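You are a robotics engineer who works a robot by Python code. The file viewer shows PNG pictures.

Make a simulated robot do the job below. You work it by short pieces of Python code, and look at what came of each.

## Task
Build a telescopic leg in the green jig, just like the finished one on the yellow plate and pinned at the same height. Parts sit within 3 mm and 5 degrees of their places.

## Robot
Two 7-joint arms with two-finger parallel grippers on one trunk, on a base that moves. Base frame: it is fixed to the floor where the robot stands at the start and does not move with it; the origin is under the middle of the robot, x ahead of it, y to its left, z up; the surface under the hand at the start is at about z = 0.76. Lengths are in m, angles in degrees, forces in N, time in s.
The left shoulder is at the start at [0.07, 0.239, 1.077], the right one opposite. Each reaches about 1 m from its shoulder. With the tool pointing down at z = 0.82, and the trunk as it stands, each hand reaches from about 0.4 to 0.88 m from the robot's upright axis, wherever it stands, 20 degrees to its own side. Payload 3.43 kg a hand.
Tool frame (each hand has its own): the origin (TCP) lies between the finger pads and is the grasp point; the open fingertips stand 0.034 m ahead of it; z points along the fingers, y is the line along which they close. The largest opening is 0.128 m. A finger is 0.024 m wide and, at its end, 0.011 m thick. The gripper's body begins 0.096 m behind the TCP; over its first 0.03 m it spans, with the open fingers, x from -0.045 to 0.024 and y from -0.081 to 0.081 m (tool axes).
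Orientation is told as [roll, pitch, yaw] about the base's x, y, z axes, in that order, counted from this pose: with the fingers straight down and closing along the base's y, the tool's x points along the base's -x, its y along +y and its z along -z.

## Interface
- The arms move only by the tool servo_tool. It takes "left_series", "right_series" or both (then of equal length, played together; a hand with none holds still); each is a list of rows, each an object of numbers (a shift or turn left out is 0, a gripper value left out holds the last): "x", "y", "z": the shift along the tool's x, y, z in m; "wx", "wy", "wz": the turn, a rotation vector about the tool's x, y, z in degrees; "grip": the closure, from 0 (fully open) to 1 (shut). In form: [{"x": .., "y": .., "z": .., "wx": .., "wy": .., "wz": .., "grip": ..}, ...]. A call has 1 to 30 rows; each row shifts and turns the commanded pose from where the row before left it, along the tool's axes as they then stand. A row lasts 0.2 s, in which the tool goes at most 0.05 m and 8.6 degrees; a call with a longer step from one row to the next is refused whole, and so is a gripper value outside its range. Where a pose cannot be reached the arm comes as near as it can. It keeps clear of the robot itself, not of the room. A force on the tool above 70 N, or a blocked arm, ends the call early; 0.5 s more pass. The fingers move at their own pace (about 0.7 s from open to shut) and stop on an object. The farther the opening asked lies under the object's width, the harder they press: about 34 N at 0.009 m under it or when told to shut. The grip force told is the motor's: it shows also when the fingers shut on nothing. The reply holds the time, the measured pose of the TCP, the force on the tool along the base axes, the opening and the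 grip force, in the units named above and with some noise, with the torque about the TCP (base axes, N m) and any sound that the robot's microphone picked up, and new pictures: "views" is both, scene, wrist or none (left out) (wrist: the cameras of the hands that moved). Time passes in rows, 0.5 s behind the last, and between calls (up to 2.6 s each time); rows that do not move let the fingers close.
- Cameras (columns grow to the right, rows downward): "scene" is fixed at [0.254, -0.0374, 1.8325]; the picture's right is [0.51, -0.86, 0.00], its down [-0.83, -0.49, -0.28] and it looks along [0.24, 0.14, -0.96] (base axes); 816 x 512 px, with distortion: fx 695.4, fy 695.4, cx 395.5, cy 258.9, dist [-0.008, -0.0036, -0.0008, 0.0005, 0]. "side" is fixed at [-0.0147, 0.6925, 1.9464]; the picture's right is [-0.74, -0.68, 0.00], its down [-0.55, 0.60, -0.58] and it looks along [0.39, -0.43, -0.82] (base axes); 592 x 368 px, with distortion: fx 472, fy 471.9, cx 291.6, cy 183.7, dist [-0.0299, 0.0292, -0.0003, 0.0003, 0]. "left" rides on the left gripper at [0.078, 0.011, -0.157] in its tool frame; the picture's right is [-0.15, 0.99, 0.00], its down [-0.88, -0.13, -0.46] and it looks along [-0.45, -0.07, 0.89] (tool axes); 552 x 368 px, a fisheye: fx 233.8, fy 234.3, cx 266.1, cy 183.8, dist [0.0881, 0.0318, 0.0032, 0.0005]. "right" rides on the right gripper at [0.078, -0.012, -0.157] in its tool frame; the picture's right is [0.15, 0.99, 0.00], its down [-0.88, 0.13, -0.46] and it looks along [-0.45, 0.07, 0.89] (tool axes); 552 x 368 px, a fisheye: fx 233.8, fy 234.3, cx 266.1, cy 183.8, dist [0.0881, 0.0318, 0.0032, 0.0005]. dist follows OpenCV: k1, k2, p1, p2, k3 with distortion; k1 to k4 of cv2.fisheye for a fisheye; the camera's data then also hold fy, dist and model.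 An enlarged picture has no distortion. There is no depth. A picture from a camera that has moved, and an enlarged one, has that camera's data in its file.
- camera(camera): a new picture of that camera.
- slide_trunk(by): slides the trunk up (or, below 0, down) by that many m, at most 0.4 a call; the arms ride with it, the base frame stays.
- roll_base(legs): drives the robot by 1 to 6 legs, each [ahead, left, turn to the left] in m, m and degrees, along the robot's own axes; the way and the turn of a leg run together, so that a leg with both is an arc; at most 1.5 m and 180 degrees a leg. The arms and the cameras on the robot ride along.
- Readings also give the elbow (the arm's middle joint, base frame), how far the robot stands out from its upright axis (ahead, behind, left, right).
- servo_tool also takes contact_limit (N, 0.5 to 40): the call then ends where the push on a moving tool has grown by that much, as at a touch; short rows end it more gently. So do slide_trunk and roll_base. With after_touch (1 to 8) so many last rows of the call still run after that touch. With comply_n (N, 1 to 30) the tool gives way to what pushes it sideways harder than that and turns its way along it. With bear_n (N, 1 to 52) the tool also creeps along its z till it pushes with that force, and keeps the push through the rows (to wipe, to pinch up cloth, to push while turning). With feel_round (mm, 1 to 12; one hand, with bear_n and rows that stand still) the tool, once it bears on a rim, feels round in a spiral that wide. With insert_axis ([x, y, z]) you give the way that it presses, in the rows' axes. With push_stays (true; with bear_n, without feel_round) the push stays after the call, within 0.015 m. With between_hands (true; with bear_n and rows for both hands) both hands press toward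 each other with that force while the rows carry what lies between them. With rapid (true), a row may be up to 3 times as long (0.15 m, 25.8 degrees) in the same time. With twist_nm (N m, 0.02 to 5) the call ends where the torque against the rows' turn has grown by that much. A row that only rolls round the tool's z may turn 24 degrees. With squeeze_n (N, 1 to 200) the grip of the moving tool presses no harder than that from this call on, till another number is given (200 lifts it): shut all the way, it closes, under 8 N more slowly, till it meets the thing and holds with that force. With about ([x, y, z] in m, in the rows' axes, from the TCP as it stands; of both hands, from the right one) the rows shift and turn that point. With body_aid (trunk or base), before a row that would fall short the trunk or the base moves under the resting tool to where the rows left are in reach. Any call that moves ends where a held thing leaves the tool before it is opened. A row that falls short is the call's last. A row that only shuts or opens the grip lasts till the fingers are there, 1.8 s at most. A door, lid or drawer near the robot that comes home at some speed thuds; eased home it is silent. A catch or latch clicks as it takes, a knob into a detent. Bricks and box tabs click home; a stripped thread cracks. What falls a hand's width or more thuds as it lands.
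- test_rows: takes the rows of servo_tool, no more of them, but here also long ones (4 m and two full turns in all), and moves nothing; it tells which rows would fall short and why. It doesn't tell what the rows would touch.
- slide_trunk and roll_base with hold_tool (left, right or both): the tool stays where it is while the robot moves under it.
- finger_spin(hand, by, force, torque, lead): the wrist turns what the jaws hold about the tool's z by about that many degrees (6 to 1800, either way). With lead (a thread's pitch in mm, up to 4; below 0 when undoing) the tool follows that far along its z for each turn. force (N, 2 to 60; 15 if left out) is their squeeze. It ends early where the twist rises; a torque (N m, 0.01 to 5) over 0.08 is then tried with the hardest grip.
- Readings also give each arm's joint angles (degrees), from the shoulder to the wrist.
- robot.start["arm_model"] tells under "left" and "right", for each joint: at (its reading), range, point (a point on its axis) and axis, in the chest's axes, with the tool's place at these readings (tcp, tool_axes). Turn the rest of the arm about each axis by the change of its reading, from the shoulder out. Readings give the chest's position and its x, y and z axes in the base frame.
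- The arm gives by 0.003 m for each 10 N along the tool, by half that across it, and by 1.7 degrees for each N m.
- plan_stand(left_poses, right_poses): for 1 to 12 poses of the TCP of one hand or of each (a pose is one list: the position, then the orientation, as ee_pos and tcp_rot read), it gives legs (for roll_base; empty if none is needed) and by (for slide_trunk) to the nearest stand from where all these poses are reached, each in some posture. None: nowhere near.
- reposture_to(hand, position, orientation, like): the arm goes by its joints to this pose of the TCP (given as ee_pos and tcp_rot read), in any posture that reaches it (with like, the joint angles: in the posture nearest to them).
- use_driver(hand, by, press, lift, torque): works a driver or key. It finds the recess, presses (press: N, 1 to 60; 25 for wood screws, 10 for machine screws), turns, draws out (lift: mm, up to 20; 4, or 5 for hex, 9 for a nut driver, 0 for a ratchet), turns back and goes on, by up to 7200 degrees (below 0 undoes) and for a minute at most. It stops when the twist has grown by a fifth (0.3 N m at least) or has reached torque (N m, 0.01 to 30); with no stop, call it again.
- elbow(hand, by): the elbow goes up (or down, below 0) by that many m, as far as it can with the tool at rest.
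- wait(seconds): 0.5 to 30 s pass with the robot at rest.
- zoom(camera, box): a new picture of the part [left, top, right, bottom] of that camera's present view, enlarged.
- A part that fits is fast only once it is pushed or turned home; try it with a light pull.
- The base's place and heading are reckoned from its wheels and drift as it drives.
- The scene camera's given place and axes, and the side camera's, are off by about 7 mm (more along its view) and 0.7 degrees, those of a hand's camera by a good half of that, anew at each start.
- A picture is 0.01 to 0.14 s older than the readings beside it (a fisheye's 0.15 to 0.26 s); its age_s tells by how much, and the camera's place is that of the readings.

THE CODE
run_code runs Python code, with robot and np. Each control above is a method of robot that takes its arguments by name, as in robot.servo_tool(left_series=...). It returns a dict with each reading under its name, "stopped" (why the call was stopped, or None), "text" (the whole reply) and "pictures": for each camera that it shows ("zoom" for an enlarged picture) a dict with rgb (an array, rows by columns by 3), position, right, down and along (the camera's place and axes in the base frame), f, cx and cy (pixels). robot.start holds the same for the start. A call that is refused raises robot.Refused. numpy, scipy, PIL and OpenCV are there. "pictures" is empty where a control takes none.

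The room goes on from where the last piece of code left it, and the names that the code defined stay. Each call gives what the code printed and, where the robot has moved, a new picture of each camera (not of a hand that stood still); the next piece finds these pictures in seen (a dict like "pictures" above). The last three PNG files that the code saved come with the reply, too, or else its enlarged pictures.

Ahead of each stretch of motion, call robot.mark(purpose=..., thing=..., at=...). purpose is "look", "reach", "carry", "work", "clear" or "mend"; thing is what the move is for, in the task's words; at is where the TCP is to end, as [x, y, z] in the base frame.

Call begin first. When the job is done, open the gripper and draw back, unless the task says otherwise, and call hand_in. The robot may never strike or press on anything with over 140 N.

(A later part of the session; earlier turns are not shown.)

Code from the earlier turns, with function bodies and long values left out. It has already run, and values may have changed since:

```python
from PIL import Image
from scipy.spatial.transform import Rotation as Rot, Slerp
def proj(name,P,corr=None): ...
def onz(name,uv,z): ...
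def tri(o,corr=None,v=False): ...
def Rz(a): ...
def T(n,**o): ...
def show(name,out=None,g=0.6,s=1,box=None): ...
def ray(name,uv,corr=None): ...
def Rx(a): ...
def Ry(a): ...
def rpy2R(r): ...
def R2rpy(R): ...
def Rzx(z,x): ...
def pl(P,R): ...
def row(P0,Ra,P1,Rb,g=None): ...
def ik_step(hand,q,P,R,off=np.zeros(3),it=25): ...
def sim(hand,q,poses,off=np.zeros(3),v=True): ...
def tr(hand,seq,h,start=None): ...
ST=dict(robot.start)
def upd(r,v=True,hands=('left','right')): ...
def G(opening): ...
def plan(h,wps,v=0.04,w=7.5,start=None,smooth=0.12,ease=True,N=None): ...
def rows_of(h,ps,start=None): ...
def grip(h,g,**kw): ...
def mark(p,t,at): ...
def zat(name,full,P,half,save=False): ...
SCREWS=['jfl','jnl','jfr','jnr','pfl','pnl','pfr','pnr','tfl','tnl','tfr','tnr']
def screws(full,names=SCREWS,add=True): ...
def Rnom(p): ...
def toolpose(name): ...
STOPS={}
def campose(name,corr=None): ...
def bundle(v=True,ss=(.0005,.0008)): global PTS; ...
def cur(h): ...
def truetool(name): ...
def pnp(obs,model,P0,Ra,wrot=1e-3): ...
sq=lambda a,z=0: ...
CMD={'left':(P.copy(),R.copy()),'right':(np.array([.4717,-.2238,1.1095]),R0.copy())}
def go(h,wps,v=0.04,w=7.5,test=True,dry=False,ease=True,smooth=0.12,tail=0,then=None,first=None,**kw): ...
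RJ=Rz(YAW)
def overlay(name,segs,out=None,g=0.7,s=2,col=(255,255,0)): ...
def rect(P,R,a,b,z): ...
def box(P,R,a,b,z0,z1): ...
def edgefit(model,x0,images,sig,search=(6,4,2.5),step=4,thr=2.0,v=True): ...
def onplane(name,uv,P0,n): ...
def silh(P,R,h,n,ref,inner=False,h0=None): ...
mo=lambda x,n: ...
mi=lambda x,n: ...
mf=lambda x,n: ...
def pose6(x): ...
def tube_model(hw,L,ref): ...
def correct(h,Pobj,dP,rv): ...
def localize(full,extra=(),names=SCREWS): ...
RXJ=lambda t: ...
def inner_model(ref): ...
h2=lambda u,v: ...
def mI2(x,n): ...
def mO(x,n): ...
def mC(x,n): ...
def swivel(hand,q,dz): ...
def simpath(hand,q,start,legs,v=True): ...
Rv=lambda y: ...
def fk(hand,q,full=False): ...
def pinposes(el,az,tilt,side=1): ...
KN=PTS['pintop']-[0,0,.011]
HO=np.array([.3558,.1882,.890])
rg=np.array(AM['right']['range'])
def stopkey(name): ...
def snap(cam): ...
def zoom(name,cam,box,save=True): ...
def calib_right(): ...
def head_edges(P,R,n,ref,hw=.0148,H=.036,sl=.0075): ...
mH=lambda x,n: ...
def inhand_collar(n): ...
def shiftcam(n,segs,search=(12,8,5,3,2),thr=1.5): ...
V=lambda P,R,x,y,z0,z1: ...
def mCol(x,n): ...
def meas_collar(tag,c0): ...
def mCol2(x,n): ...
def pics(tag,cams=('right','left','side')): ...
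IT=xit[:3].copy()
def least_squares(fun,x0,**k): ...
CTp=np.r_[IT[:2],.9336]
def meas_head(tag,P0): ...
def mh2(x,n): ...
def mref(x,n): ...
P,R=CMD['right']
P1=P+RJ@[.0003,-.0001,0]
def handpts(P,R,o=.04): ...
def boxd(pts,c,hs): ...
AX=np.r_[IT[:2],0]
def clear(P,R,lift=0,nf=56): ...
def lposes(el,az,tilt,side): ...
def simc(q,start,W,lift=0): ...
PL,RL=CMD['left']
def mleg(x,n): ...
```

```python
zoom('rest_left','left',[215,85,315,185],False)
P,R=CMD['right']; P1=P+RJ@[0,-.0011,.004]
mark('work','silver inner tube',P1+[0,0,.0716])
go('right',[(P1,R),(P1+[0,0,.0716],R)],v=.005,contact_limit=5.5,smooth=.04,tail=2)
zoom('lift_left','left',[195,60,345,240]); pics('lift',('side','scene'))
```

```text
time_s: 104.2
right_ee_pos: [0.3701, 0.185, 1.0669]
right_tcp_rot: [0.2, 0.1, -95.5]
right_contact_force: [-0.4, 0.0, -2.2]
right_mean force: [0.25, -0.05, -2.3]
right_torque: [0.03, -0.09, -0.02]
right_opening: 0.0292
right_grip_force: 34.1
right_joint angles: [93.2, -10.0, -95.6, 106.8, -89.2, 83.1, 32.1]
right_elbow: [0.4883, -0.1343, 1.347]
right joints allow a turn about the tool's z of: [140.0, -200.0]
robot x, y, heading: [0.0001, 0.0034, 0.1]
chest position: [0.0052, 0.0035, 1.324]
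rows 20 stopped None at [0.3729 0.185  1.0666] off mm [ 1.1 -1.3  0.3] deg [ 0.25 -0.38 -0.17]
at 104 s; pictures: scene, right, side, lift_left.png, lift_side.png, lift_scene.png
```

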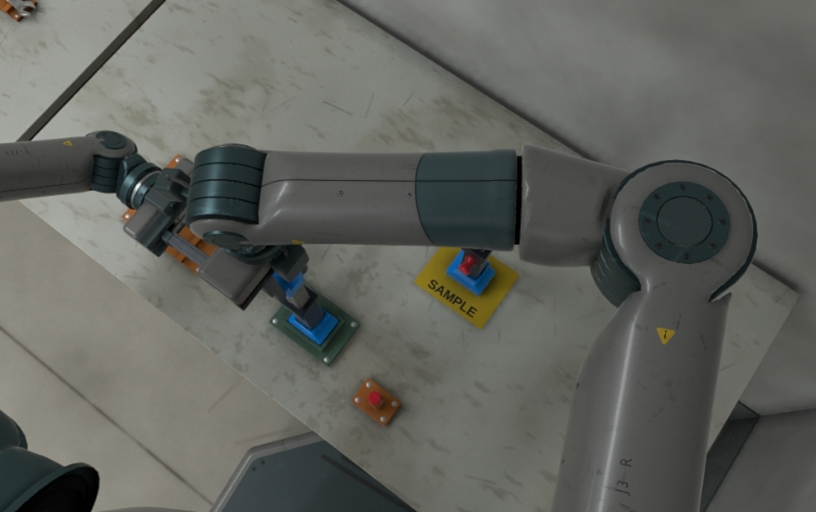

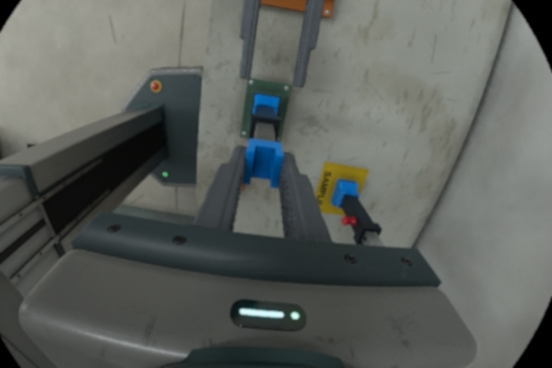

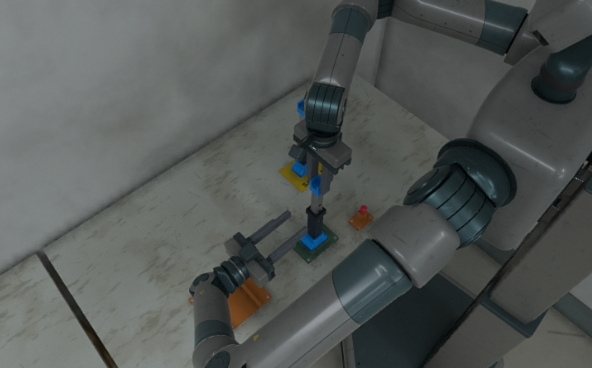

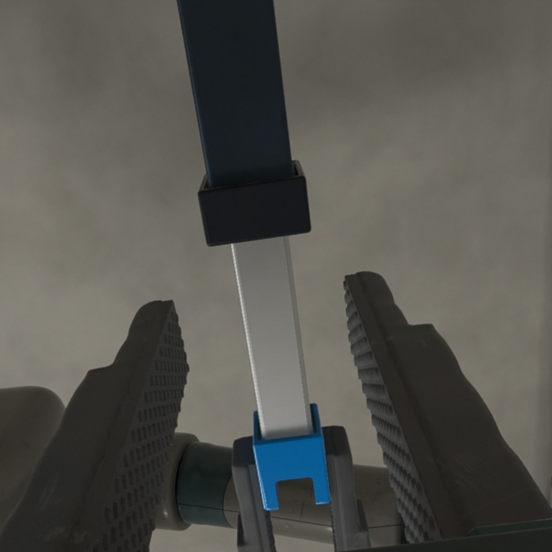

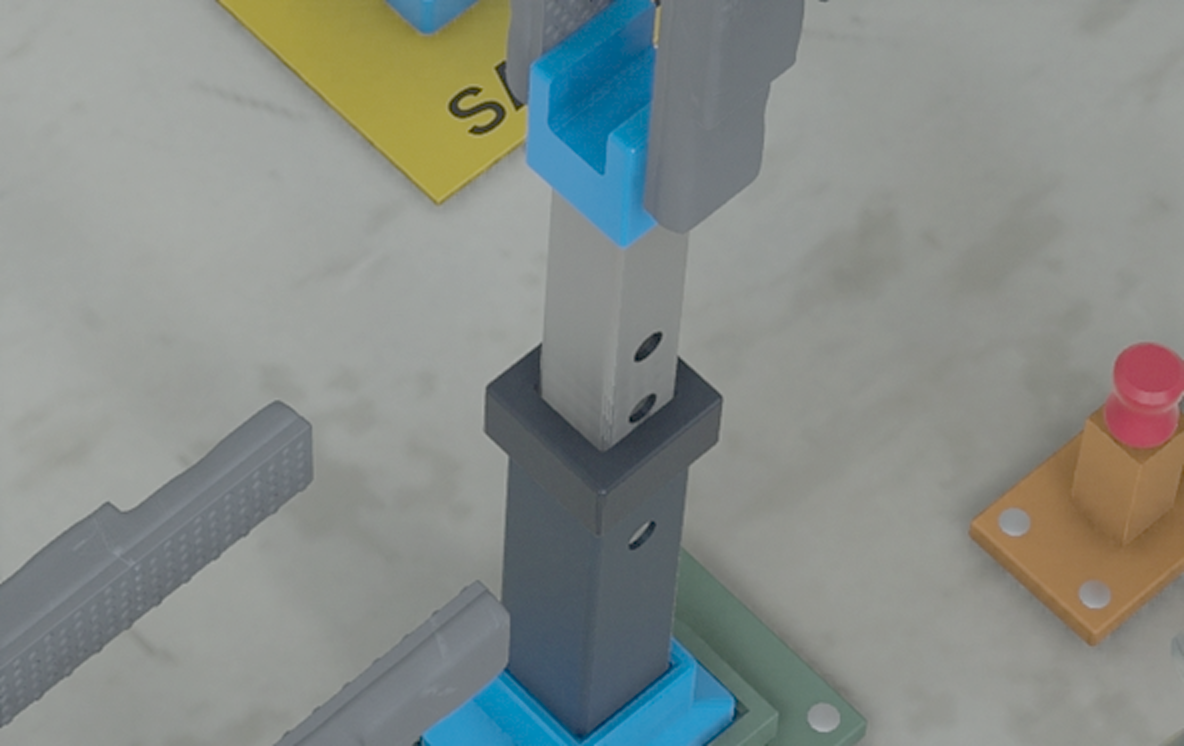

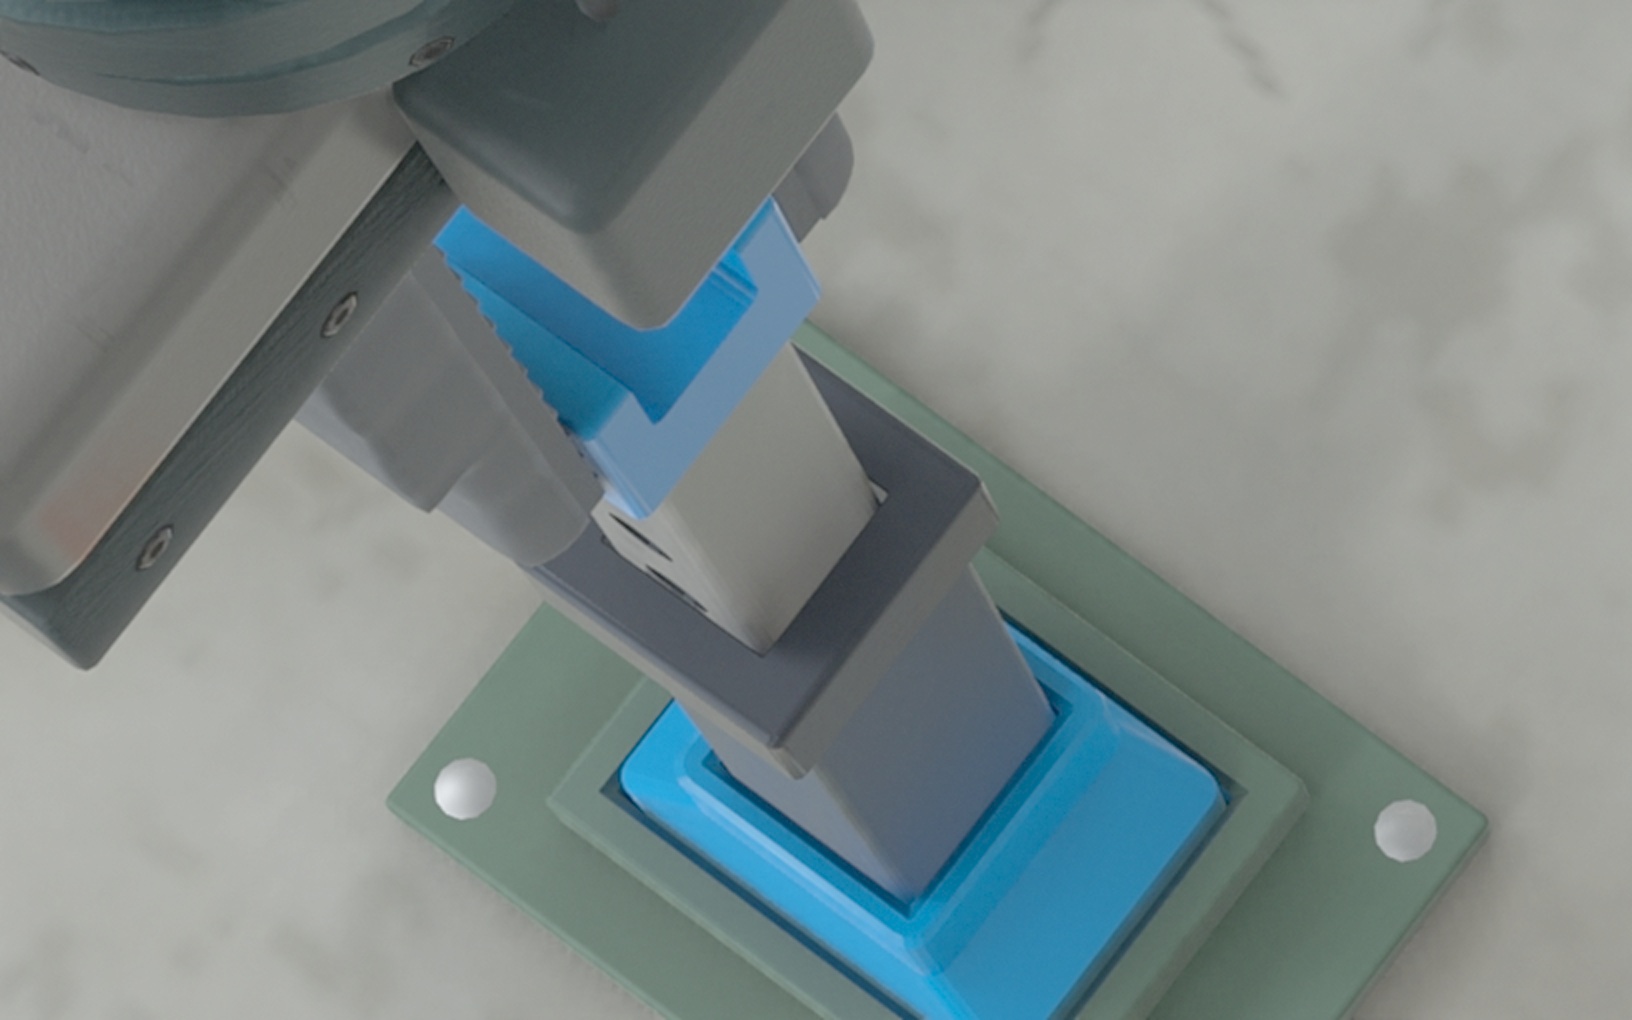

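```python
aL=snap('left'); STOPS[stopkey(aL)]=STOPS[stopkey('collar6_left')].copy()
zoom('pin2_left','left',[198,0,258,60],False); zoom('spin_left','left',[340,38,400,98],False); zoom('pin2_side','side',[332,185,392,245],False)
PT_=PTS['pintop']
def circ(C,ax,r,n=24):
    ax=np.array(ax,float); u=np.cross(ax,[.3,.5,.81]); u/=np.linalg.norm(u); v=np.cross(ax,u); p=[C+r*(np.cos(t)*u+np.sin(t)*v) for t in np.arange(n+1)/n*2*np.pi]; return list(zip(p,p[1:]))
sg=circ(PT_,[0,0,1],.007)+circ(PT_-[0,0,.004],[0,0,1],.0095)+circ(PT_-[0,0,.021],[0,0,1],.009)+box(PT_,RJ,.01,.01,-.024,-.064)
overlay('pin2_left',sg); overlay('pin2_side',sg); show('spin_left',s=2)
```

```text
at 104 s; pictures: pin2_left_ov.png, pin2_side_ov.png, spin_left.png
```

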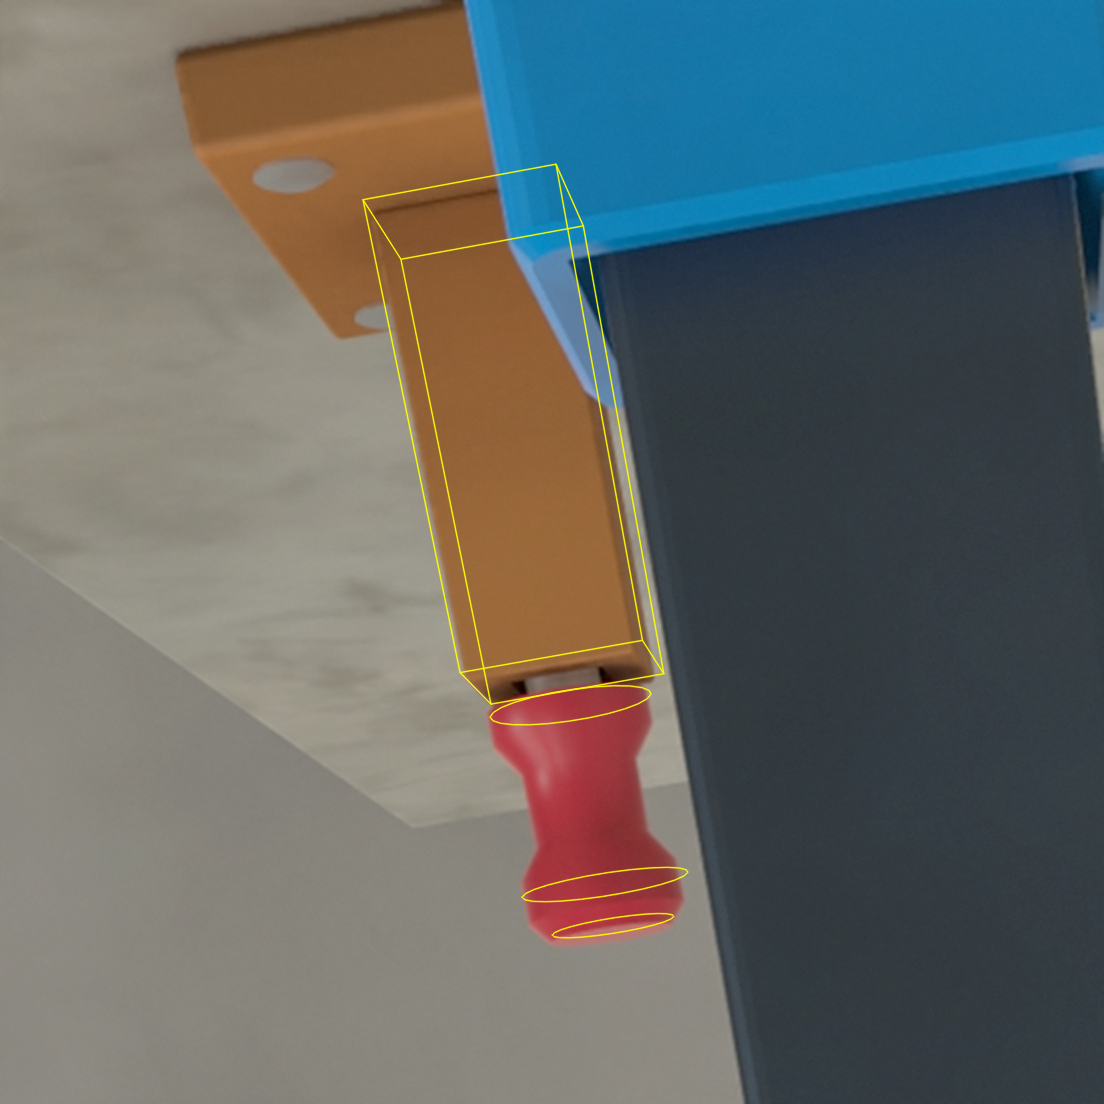

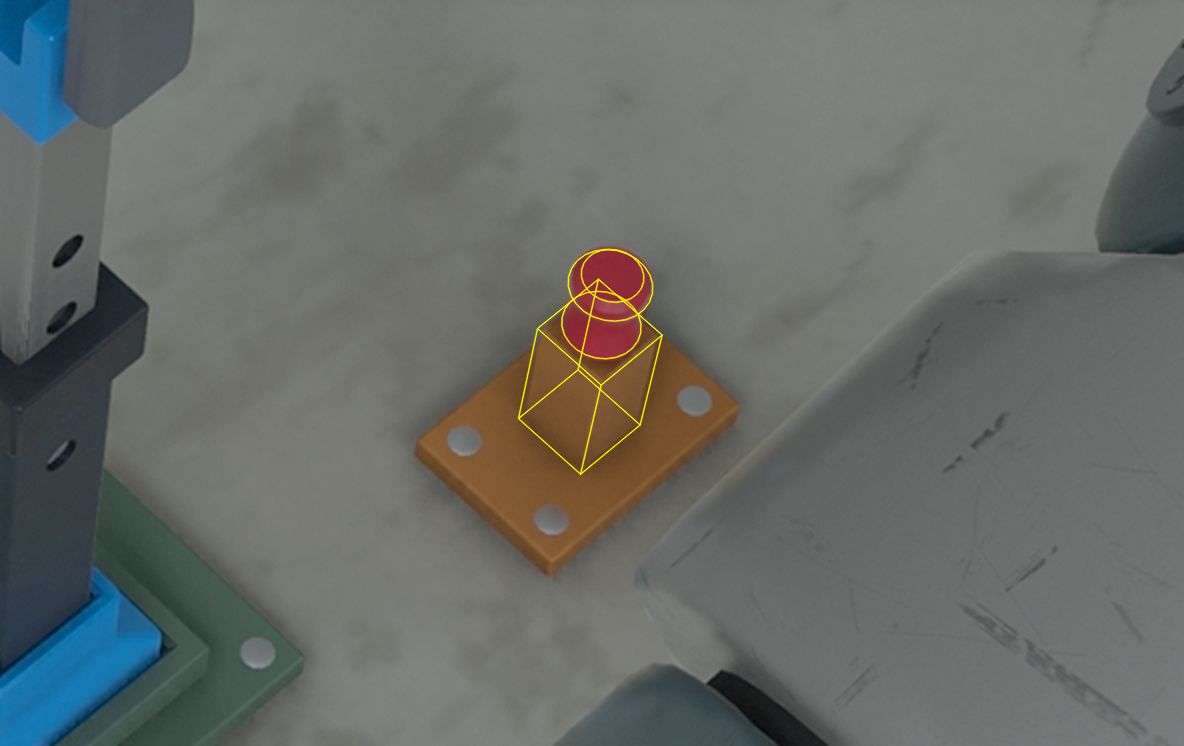

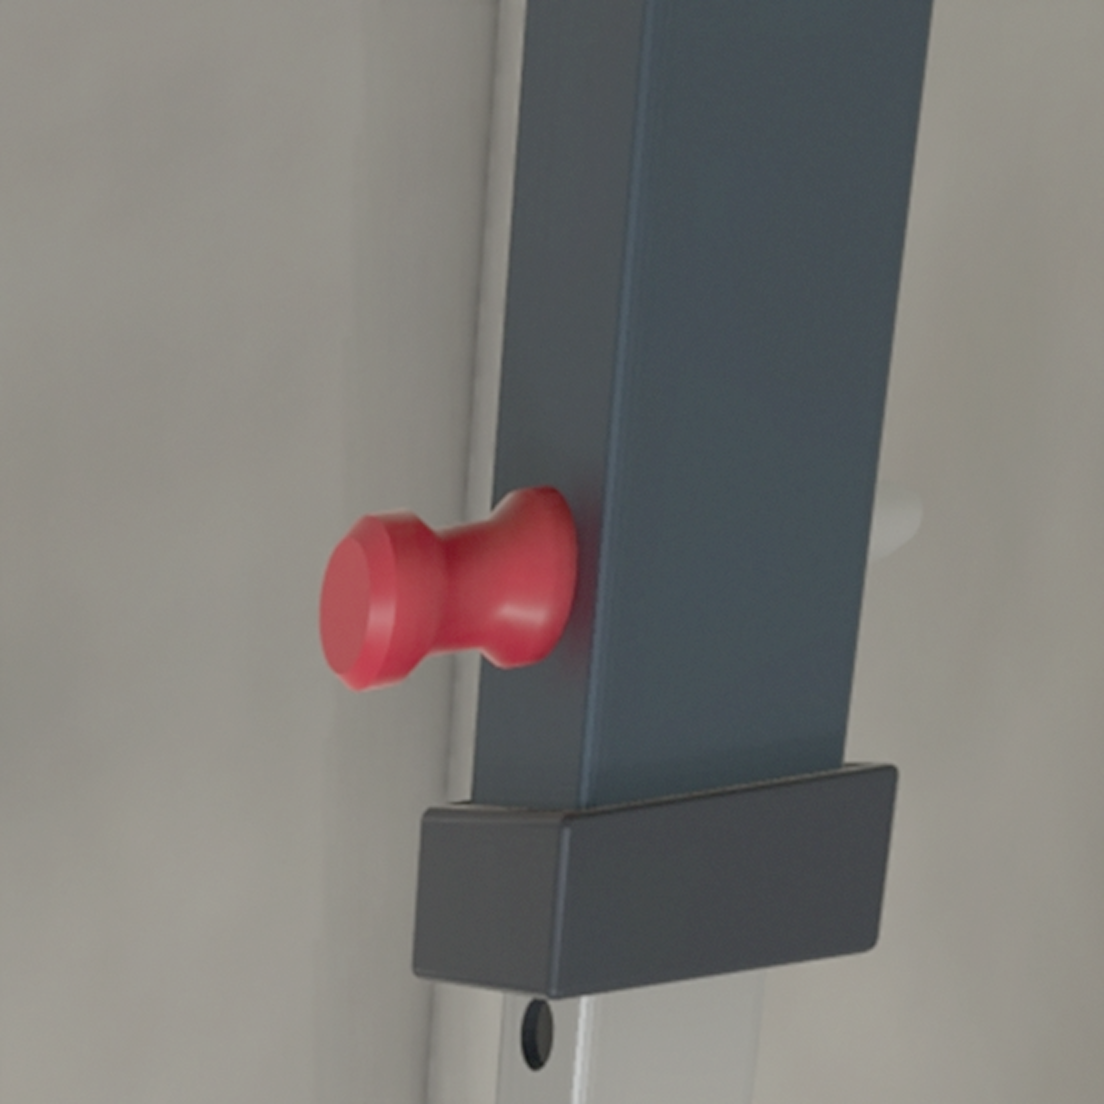

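```python
HO=np.r_[IT[:2],.8901]-RJ[:,0]*.015; CH=np.array(ST['chest position'])
PB=np.r_[PT_[:2],.8095]   # knob's base
def pinplan(el,az,tilt):
    Rp,Ri=lposes(el,az,tilt,-1); hz=Rp[:,2]*[1,1,0]; hz/=np.linalg.norm(hz)
    Pp=PB+hz*.0025+[0,0,.0012]-Rp@[.012,0,.034]; tb=Rp.T@(PB-Pp)
    Rm=RL@Rot.from_rotvec(Rot.from_matrix(RL.T@Rp).as_rotvec()*.45).as_matrix()
    W1=[([.285,.25,.925],Rm,G(.046)),(Pp-Rp[:,2]*.04,Rp,G(.044))]
    Pi_=HO-Ri@tb; Rm2=Rp@Rot.from_rotvec(Rot.from_matrix(Rp.T@Ri).as_rotvec()*.8).as_matrix()
    W2=[(Pp+[0,0,.052],Rp),(Pi_-RJ[:,0]*.075-RJ[:,1]*.02+[0,0,.003],Rm2),(Pi_-RJ[:,0]*.05,Ri)]
    return Rp,Ri,Pp,Pi_,W1,W2
for el in(20,25,30):
  for az in(35,42,50):
    Rp,Ri,Pp,Pi_,W1,W2=pinplan(el,az,0)
    qp,s=simc(np.array(ST['left_joint angles']),CMD['left'],W1+[(Pp,Rp)],.075); print('el',el,'az',az,s)
    print('     ',simc(qp,(Pp,Rp),W2+[(Pi_,Ri)],.075)[1])
    print('     ',tr('left',[('',w[:2]) for w in W1+[(Pp,Rp)]+W2+[(Pi_,Ri)]],0,CMD['left']))
```

```text
el 20 az 35 [-21.  40. -43. 124.  20. -11.  -8.] err 0.000 j6min 2 dq 12 mg 17 elb [-0.03  0.5   1.  ] {'leg': 0.023, 'legf': 0.028, 'rh': 0.087, 'table': 0.025, 'holder': 0.115}
      [-12.  58. -36. 105. -19.  48. -43.] err 0.000 j6min 2 dq 6 mg 12 elb [0.05 0.6  1.08] {'leg': 0.023, 'legf': 0.001, 'rh': 0.066, 'table': 0.037, 'holder': 0.119}
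      every row is in reach
el 20 az 42 [-30.  31. -32. 125.  27. -15. -23.] err 0.000 j6min 3 dq 13 mg 16 elb [-0.1   0.45  0.98] {'leg': 0.039, 'legf': 0.03, 'rh': 0.087, 'table': 0.025, 'holder': 0.115}
      [ -8.  61. -43. 105. -13.  47. -48.] err 0.000 j6min 3 dq 7 mg 11 elb [0.06 0.61 1.09] {'leg': 0.039, 'legf': 0.001, 'rh': 0.073, 'table': 0.037, 'holder': 0.119}
      every row is in reach
el 20 az 50 [-38.  18. -23. 126.  34. -17. -38.] err 0.000 j6min 2 dq 17 mg 14 elb [-0.16  0.36  0.98] {'leg': 0.05, 'legf': 0.031, 'rh': 0.087, 'table': 0.025, 'holder': 0.115}
      [ -4.  63. -49. 105.  -8.  46. -53.] err 0.000 j6min 2 dq 8 mg 11 elb [0.08 0.61 1.1 ] {'leg': 0.04, 'legf': 0.001, 'rh': 0.083, 'table': 0.036, 'holder': 0.119}
      every row is in reach
el 25 az 35 [-19.  41. -44. 128.  13. -20.  -1.] err 0.000 j6min 3 dq 12 mg 13 elb [-0.02  0.5   0.99] {'leg': 0.019, 'legf': 0.028, 'rh': 0.08, 'table': 0.042, 'holder': 0.115}
      [-21.  54. -26. 107. -24.  45. -39.] err 0.000 j6min 1 dq 6 mg 8 elb [0.01 0.58 1.07] {'leg': 0.019, 'legf': 0.001, 'rh': 0.055, 'table': 0.047, 'holder': 0.121}
      every row is in reach
el 25 az 42 [-30.  29. -32. 129.  20. -24. -16.] err 0.000 j6min 1 dq 15 mg 12 elb [-0.1   0.44  0.98] {'leg': 0.033, 'legf': 0.029, 'rh': 0.087, 'table': 0.042, 'holder': 0.115}
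      [-17.  58. -34. 107. -16.  43. -47.] err 0.000 j6min 2 dq 7 mg 8 elb [0.03 0.59 1.08] {'leg': 0.033, 'legf': 0.001, 'rh': 0.063, 'table': 0.046, 'holder': 0.121}
      every row is in reach
el 25 az 50 [-39.  16. -22. 129.  26. -26. -31.] err 0.000 j6min 7 dq 18 mg 11 elb [-0.16  0.35  0.98] {'leg': 0.051, 'legf': 0.03, 'rh': 0.087, 'table': 0.042, 'holder': 0.116}
      [-12.  60. -41. 107.  -9.  42. -53.] err 0.000 j6min 0 dq 8 mg 7 elb [0.05 0.6  1.09] {'leg': 0.04, 'legf': 0.001, 'rh': 0.073, 'table': 0.046, 'holder': 0.121}
      every row is in reach
el 30 az 35 [-14.  42. -49. 131.   6. -29.   9.] err 0.000 j6min 3 dq 14 mg 10 elb [0.01 0.51 0.99] {'leg': 0.018, 'legf': 0.028, 'rh': 0.069, 'table': 0.051, 'holder': 0.116}
      [-28.  46. -15. 110. -34.  45. -32.] err 0.000 j6min 1 dq 7 mg 5 elb [-0.04  0.54  1.04] {'leg': 0.018, 'legf': 0.001, 'rh': 0.043, 'table': 0.047, 'holder': 0.123}
      every row is in reach
el 30 az 42 [-27.  30. -34. 132.  13. -33.  -7.] err 0.000 j6min 6 dq 16 mg 8 elb [-0.08  0.44  0.97] {'leg': 0.029, 'legf': 0.028, 'rh': 0.077, 'table': 0.051, 'holder': 0.116}
      [-25.  52. -23. 110. -22.  41. -42.] err 0.000 j6min 0 dq 7 mg 4 elb [-0.02  0.57  1.06] {'leg': 0.029, 'legf': 0.001, 'rh': 0.053, 'table': 0.047, 'holder': 0.123}
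      every row is in reach
el 30 az 50 [-37.  15. -23. 132.  17. -35. -23.] err 0.000 j6min 3 dq 20 mg 7 elb [-0.16  0.34  0.97] {'leg': 0.044, 'legf': 0.029, 'rh': 0.084, 'table': 0.051, 'holder': 0.116}
      [-21.  56. -31. 110. -13.  39. -51.] err 0.000 j6min 2 dq 8 mg 4 elb [0.01 0.59 1.08] {'leg': 0.04, 'legf': 0.001, 'rh': 0.063, 'table': 0.047, 'holder': 0.123}
      every row is in reach
at 104 s; pictures: scene, side
```

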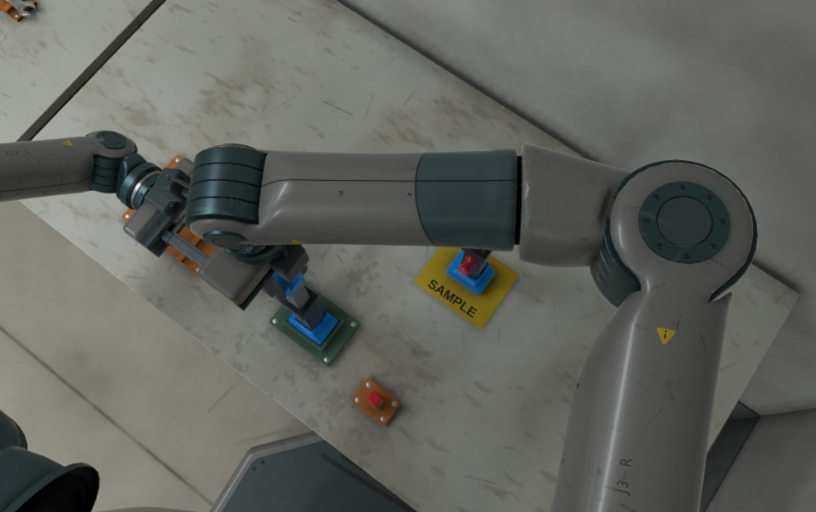

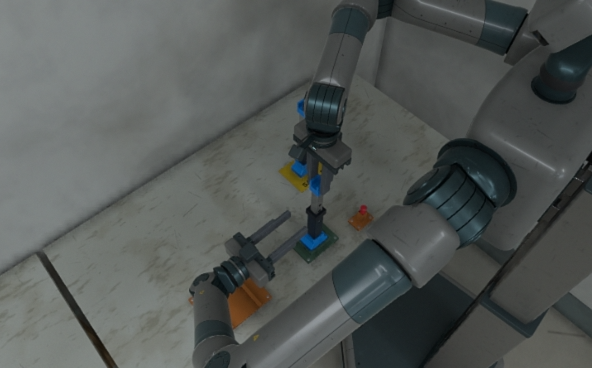

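```python
Rp,Ri,Pp,Pi_,W1,W2=pinplan(22,42,0)
W1=[([.28,.26,.93],W1[0][1],G(.046)),(Pp-Rp[:,2]*.03+[0,0,.022],Rp,G(.044))]
print(simc(np.array(ST['left_joint angles']),CMD['left'],W1,.075)[1])
mark('reach','red pin',Pp)
go('left',W1,v=.028,w=6)
a=snap('left'); P,R=localize(a)
zat('pin3_left',a,PB+[0,0,.008],60,True); zat('hole3_left',a,HO,30,True); zat('leg3_left',a,HO+[0,0,.035],75,True)
```

```text
[-36.  32. -27. 133.  28. -21. -23.] err 0.000 j6min 4 dq 15 mg 11 elb [-0.12  0.46  1.01] {'leg': 0.055, 'legf': 0.03, 'rh': 0.087, 'table': 0.065, 'holder': 0.154}
time_s: 107.3
left_ee_pos: [0.2823, 0.0798, 0.867]
left_tcp_rot: [0.4, -67.6, -48.2]
left_contact_force: [0.6, -0.2, -0.3]
left_torque: [0.01, -0.03, 0.0]
left_opening: 0.044
left_grip_force: 0.1
left_joint angles: [-35.5, 32.5, -28.0, 133.5, 24.1, -20.5, -19.4]
left_elbow: [-0.122, 0.4563, 1.0073]
left joints allow a turn about the tool's z of: [250.0, -190.0]
robot x, y, heading: [0.0001, 0.0034, 0.1]
chest position: [0.0017, 0.0008, 1.3248]
rows 13 stopped None at [0.2831 0.0802 0.869 ] off mm [ 2.2 -0.8  1.2] deg [ 0.38 -0.    0.39]
v91_left {'jnr': [5.4, -1.8], 'pfl': [5.4, -3.1], 'pnr': [4.1, -2.8]}
loc n 3 max res 2.0 [-1.2 -0.5 -1.9] [ 0.13 -0.   -0.35] tool [0.2811 0.081  0.8678] [ -0.2173 -67.5656 -47.417 ]
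at 107 s; pictures: scene, left, side, pin3_left.png, hole3_left.png, leg3_left.png
```

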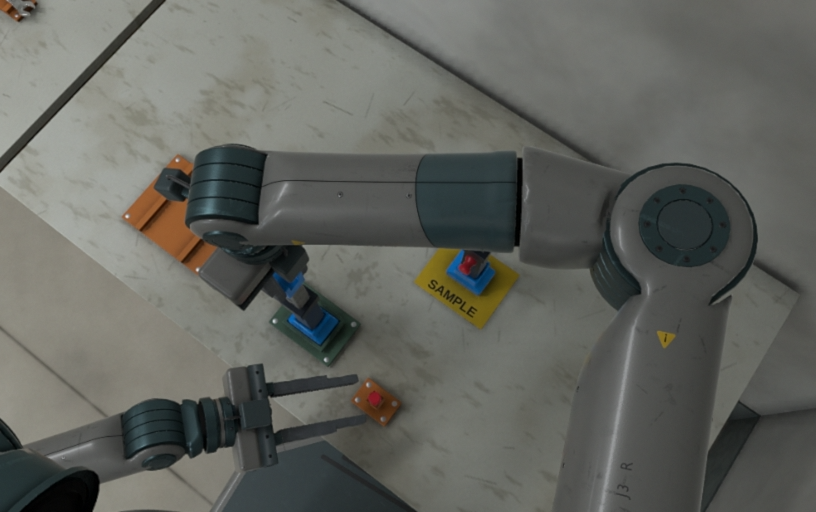

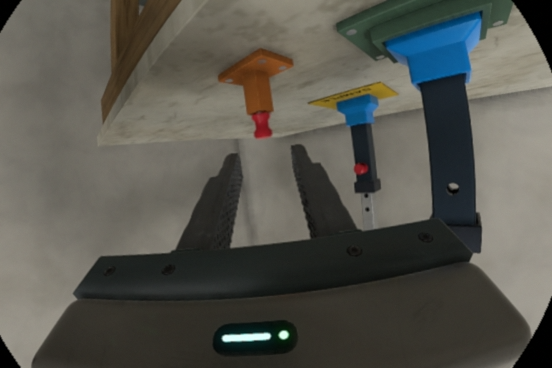

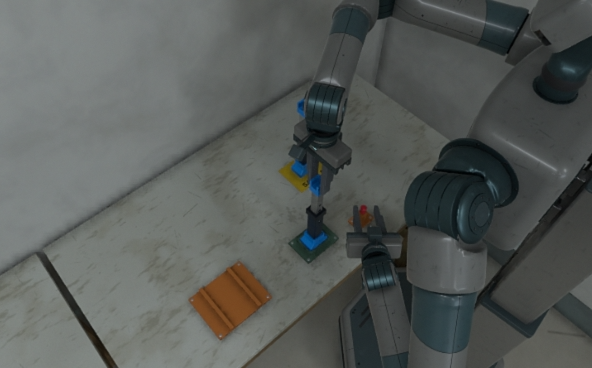

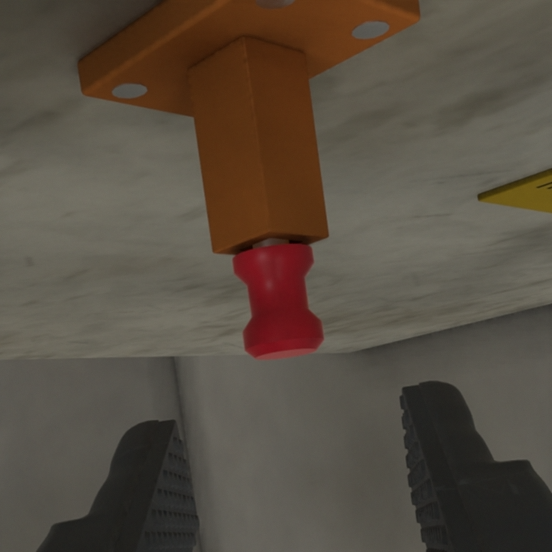

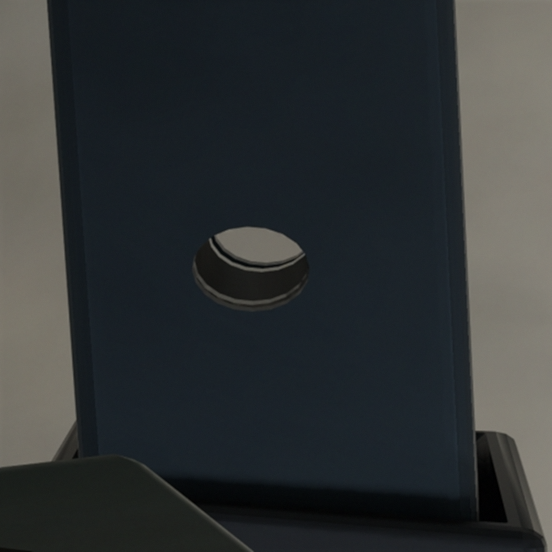

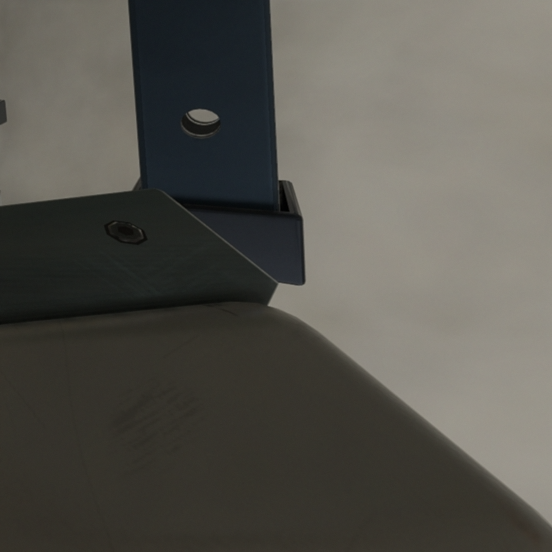

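```python
def ovcrop(name,segs,box_,s,out,g=.5):
    overlay(name,segs,out='tmp',g=g,s=s); im=np.array(Image.open('tmp.png')); import os; os.remove('tmp.png')
    Image.fromarray(im[box_[1]*s:box_[3]*s,box_[0]*s:box_[2]*s]).save(out+'.png')
def ring(C,Rr,r,a0=0,a1=360,n=16):
    p=[C+Rr@[0,r*np.cos(t),r*np.sin(t)] for t in np.radians(np.linspace(a0,a1,n+1))]; return list(zip(p,p[1:]))
RLg=Rz(-5.6)
H1=onplane('hole3_left',(251,268.5),HO-RJ[:,0]*.0005,RLg[:,0]); print(H1,RJ.T@(H1-HO),RLg.T@(campose('hole3_left')[1]-H1))
sg=[]
for d in(0,.004,.006,.024,.026,.030): sg+=ring(H1+RLg[:,0]*d,RLg,.00435,*((0,360) if d==0 else (20,160)))
ovcrop('hole3_left',sg,[180,205,325,330],8,'h_ov'); show('hole3_left',out='h_raw',g=.45,s=8,box=[180,205,325,330])
sg=circ(PB+[0,0,.022],[0,0,1],.0072)+circ(PB+[0,0,.0165],[0,0,1],.009)+circ(PB,[0,0,1],.009)+box(np.r_[np.mean([PTS[k] for k in SCREWS[4:8]],0)[:2],0],RJ,.0095,.0095,.7675,.8075)
overlay('pin3_left',sg)
```

```text
[0.3563 0.1886 0.8896] [-0.0005  0.     -0.0005] [-0.185   0.0084 -0.0314]
at 107 s; pictures: h_ov.png, h_raw.png, pin3_left_ov.png
```

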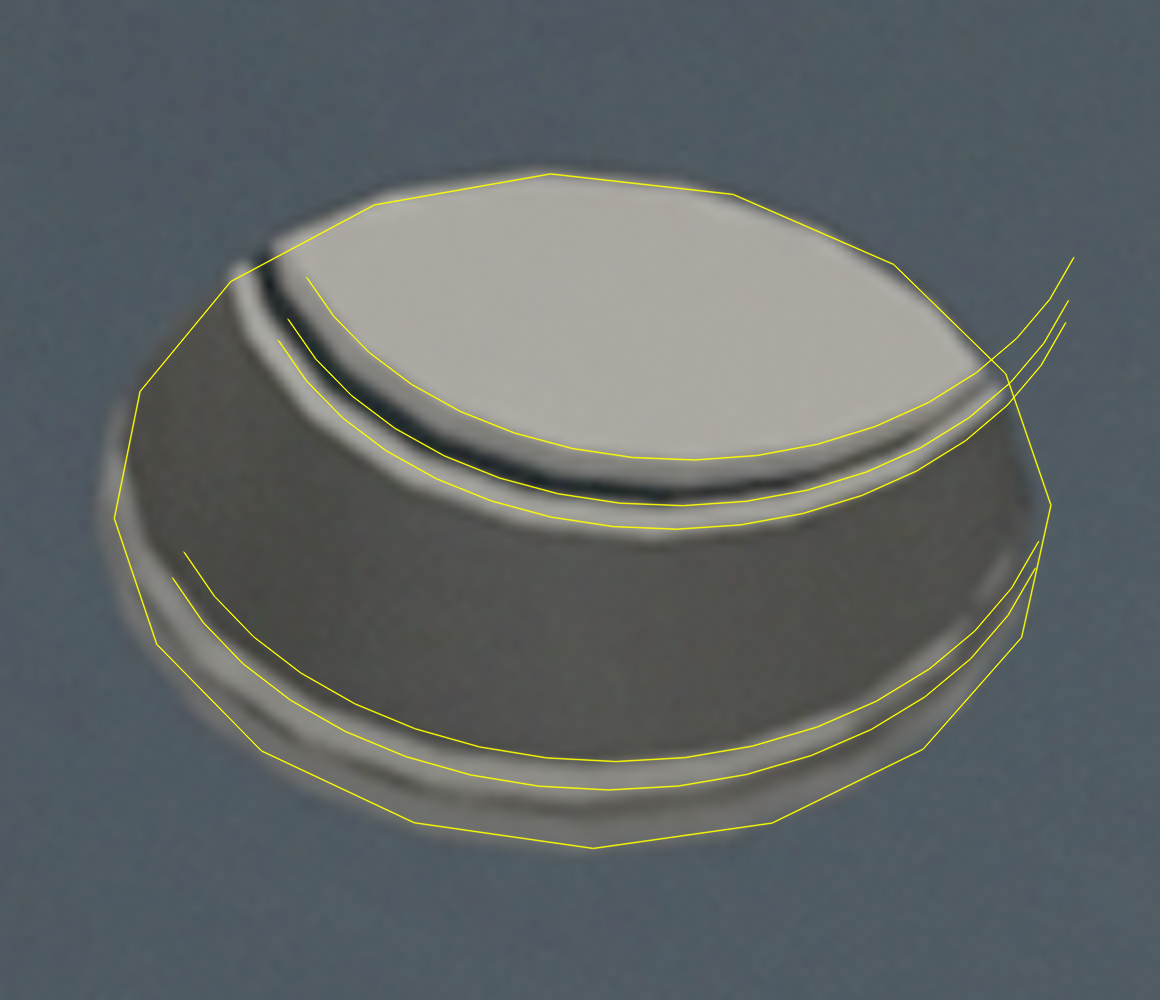

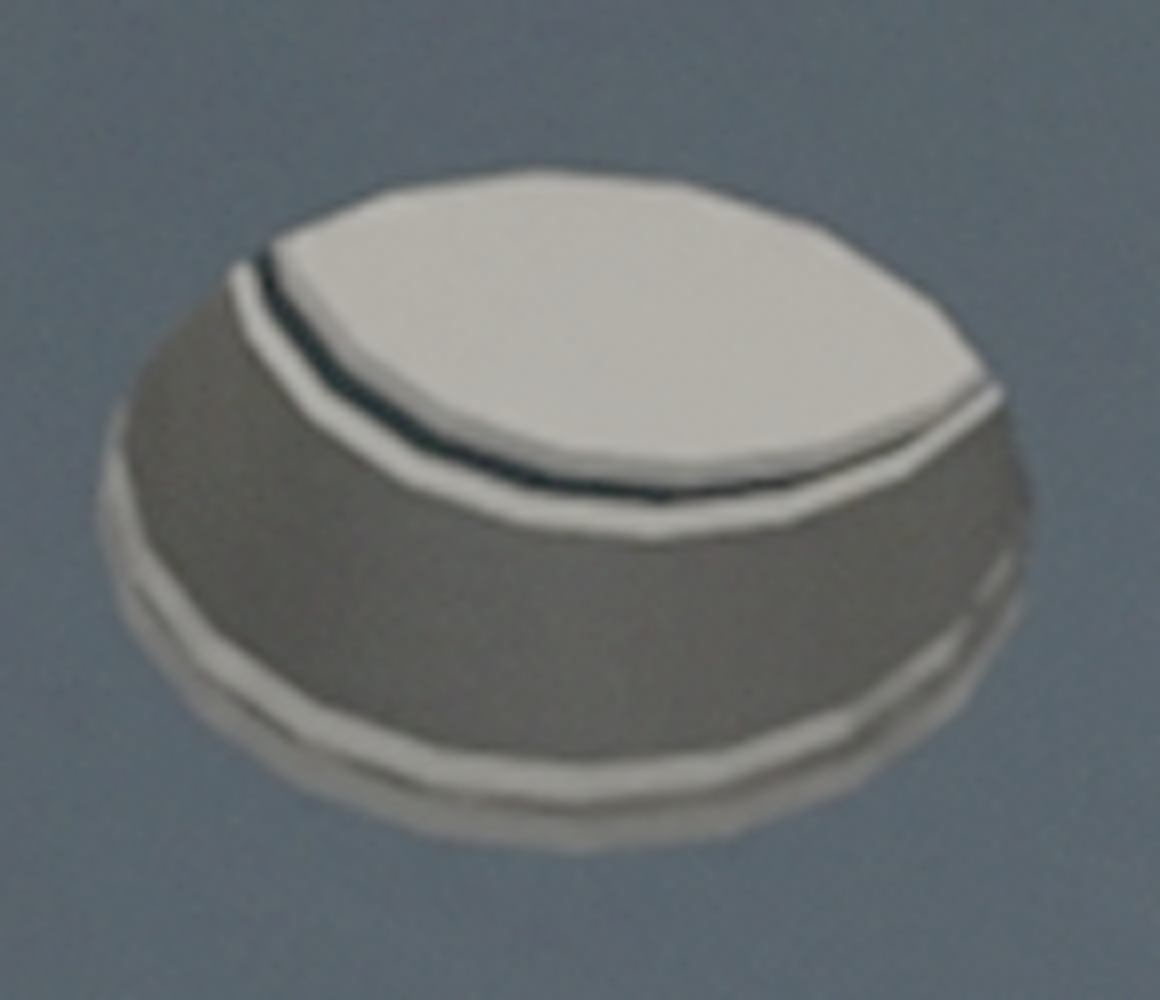

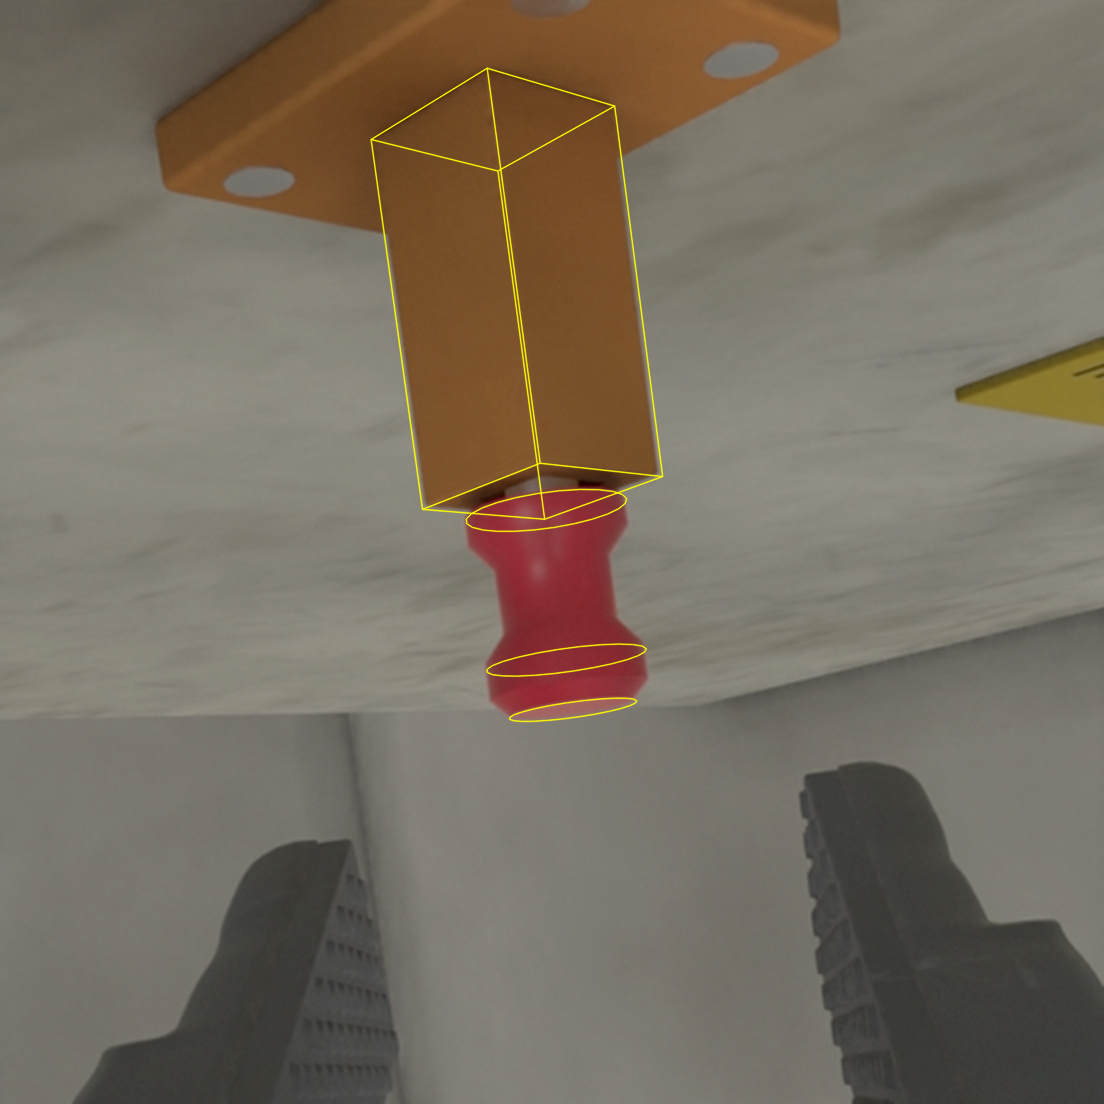

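```python
CMD['left']=(P,CMD['left'][1])
go('left',[(Pp,Rp)],v=.012)
a=snap('left')
zat('pin4_left',a,PB+[0,0,.003],55); zoom('pin4_scene','scene',[335,358,420,443],False)
HC=np.r_[np.mean([PTS[k] for k in SCREWS[4:8]],0)[:2],0]
P,R=localize(a)
sH=[V(HC,RJ,s*.0092,s*.0092,.772,.807) for s in(1,-1)]+rect(HC,RJ,.0095,.0095,.8074)[2:]
shiftcam('pin4_left',sH,search=(8,5,3,2)); P,R=truetool(a); print(P-Pp,Rp.T@(P-Pp),Rot.from_matrix(R@Rp.T).as_rotvec(degrees=True))
def fingers(P,R,o):
    t=np.array([[sx*.012,sy*o/2,.034] for sy in(-1,1) for sx in(1,-1)])
    return [(P+R@t[0],P+R@t[1]),(P+R@t[2],P+R@t[3])]+[(P+R@k,P+R@(k-[0,0,.04])) for k in t]
overlay('pin4_left',sg+fingers(P,R,.044)); overlay('pin4_scene',sg+fingers(P,R,.044))
```

```text
time_s: 109.0
left_ee_pos: [0.2986, 0.0596, 0.8332]
left_tcp_rot: [0.2, -67.7, -48.1]
left_contact_force: [-0.2, 0.9, -0.3]
left_torque: [0.01, -0.01, 0.01]
left_opening: 0.044
left_grip_force: 0.1
left_joint angles: [-30.8, 29.7, -31.4, 126.8, 24.1, -18.7, -20.3]
left_elbow: [-0.1022, 0.437, 0.985]
left joints allow a turn about the tool's z of: [260.0, -170.0]
robot x, y, heading: [0.0001, 0.0034, 0.1]
chest position: [0.002, 0.0009, 1.3247]
rows 6 stopped None at [0.3003 0.0596 0.8347] off mm [ 0.8 -0.8  0.1] deg [0.33 0.07 0.21]
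v94_left {'jnr': [5.3, -1.1], 'pfl': [5.6, -3.4], 'pnr': [3.9, -3.4]}
loc n 3 max res 1.8 [-1.  -0.5 -0.5] [ 0.19 -0.06 -0.3 ] tool [0.2992 0.0593 0.8334] [ -0.3051 -67.4848 -47.5611]
edgefit n 77 median 0.13
pin4_left cam shift [-0.1 -0.  -0.4]
[-0.0004 -0.0011 -0.0016] [ 0.0013 -0.0011  0.0011] [0.3039 0.4318 0.1565]
at 109 s; pictures: scene, left, side, screws.png, pin4_left_ov.png, pin4_scene_ov.png
```

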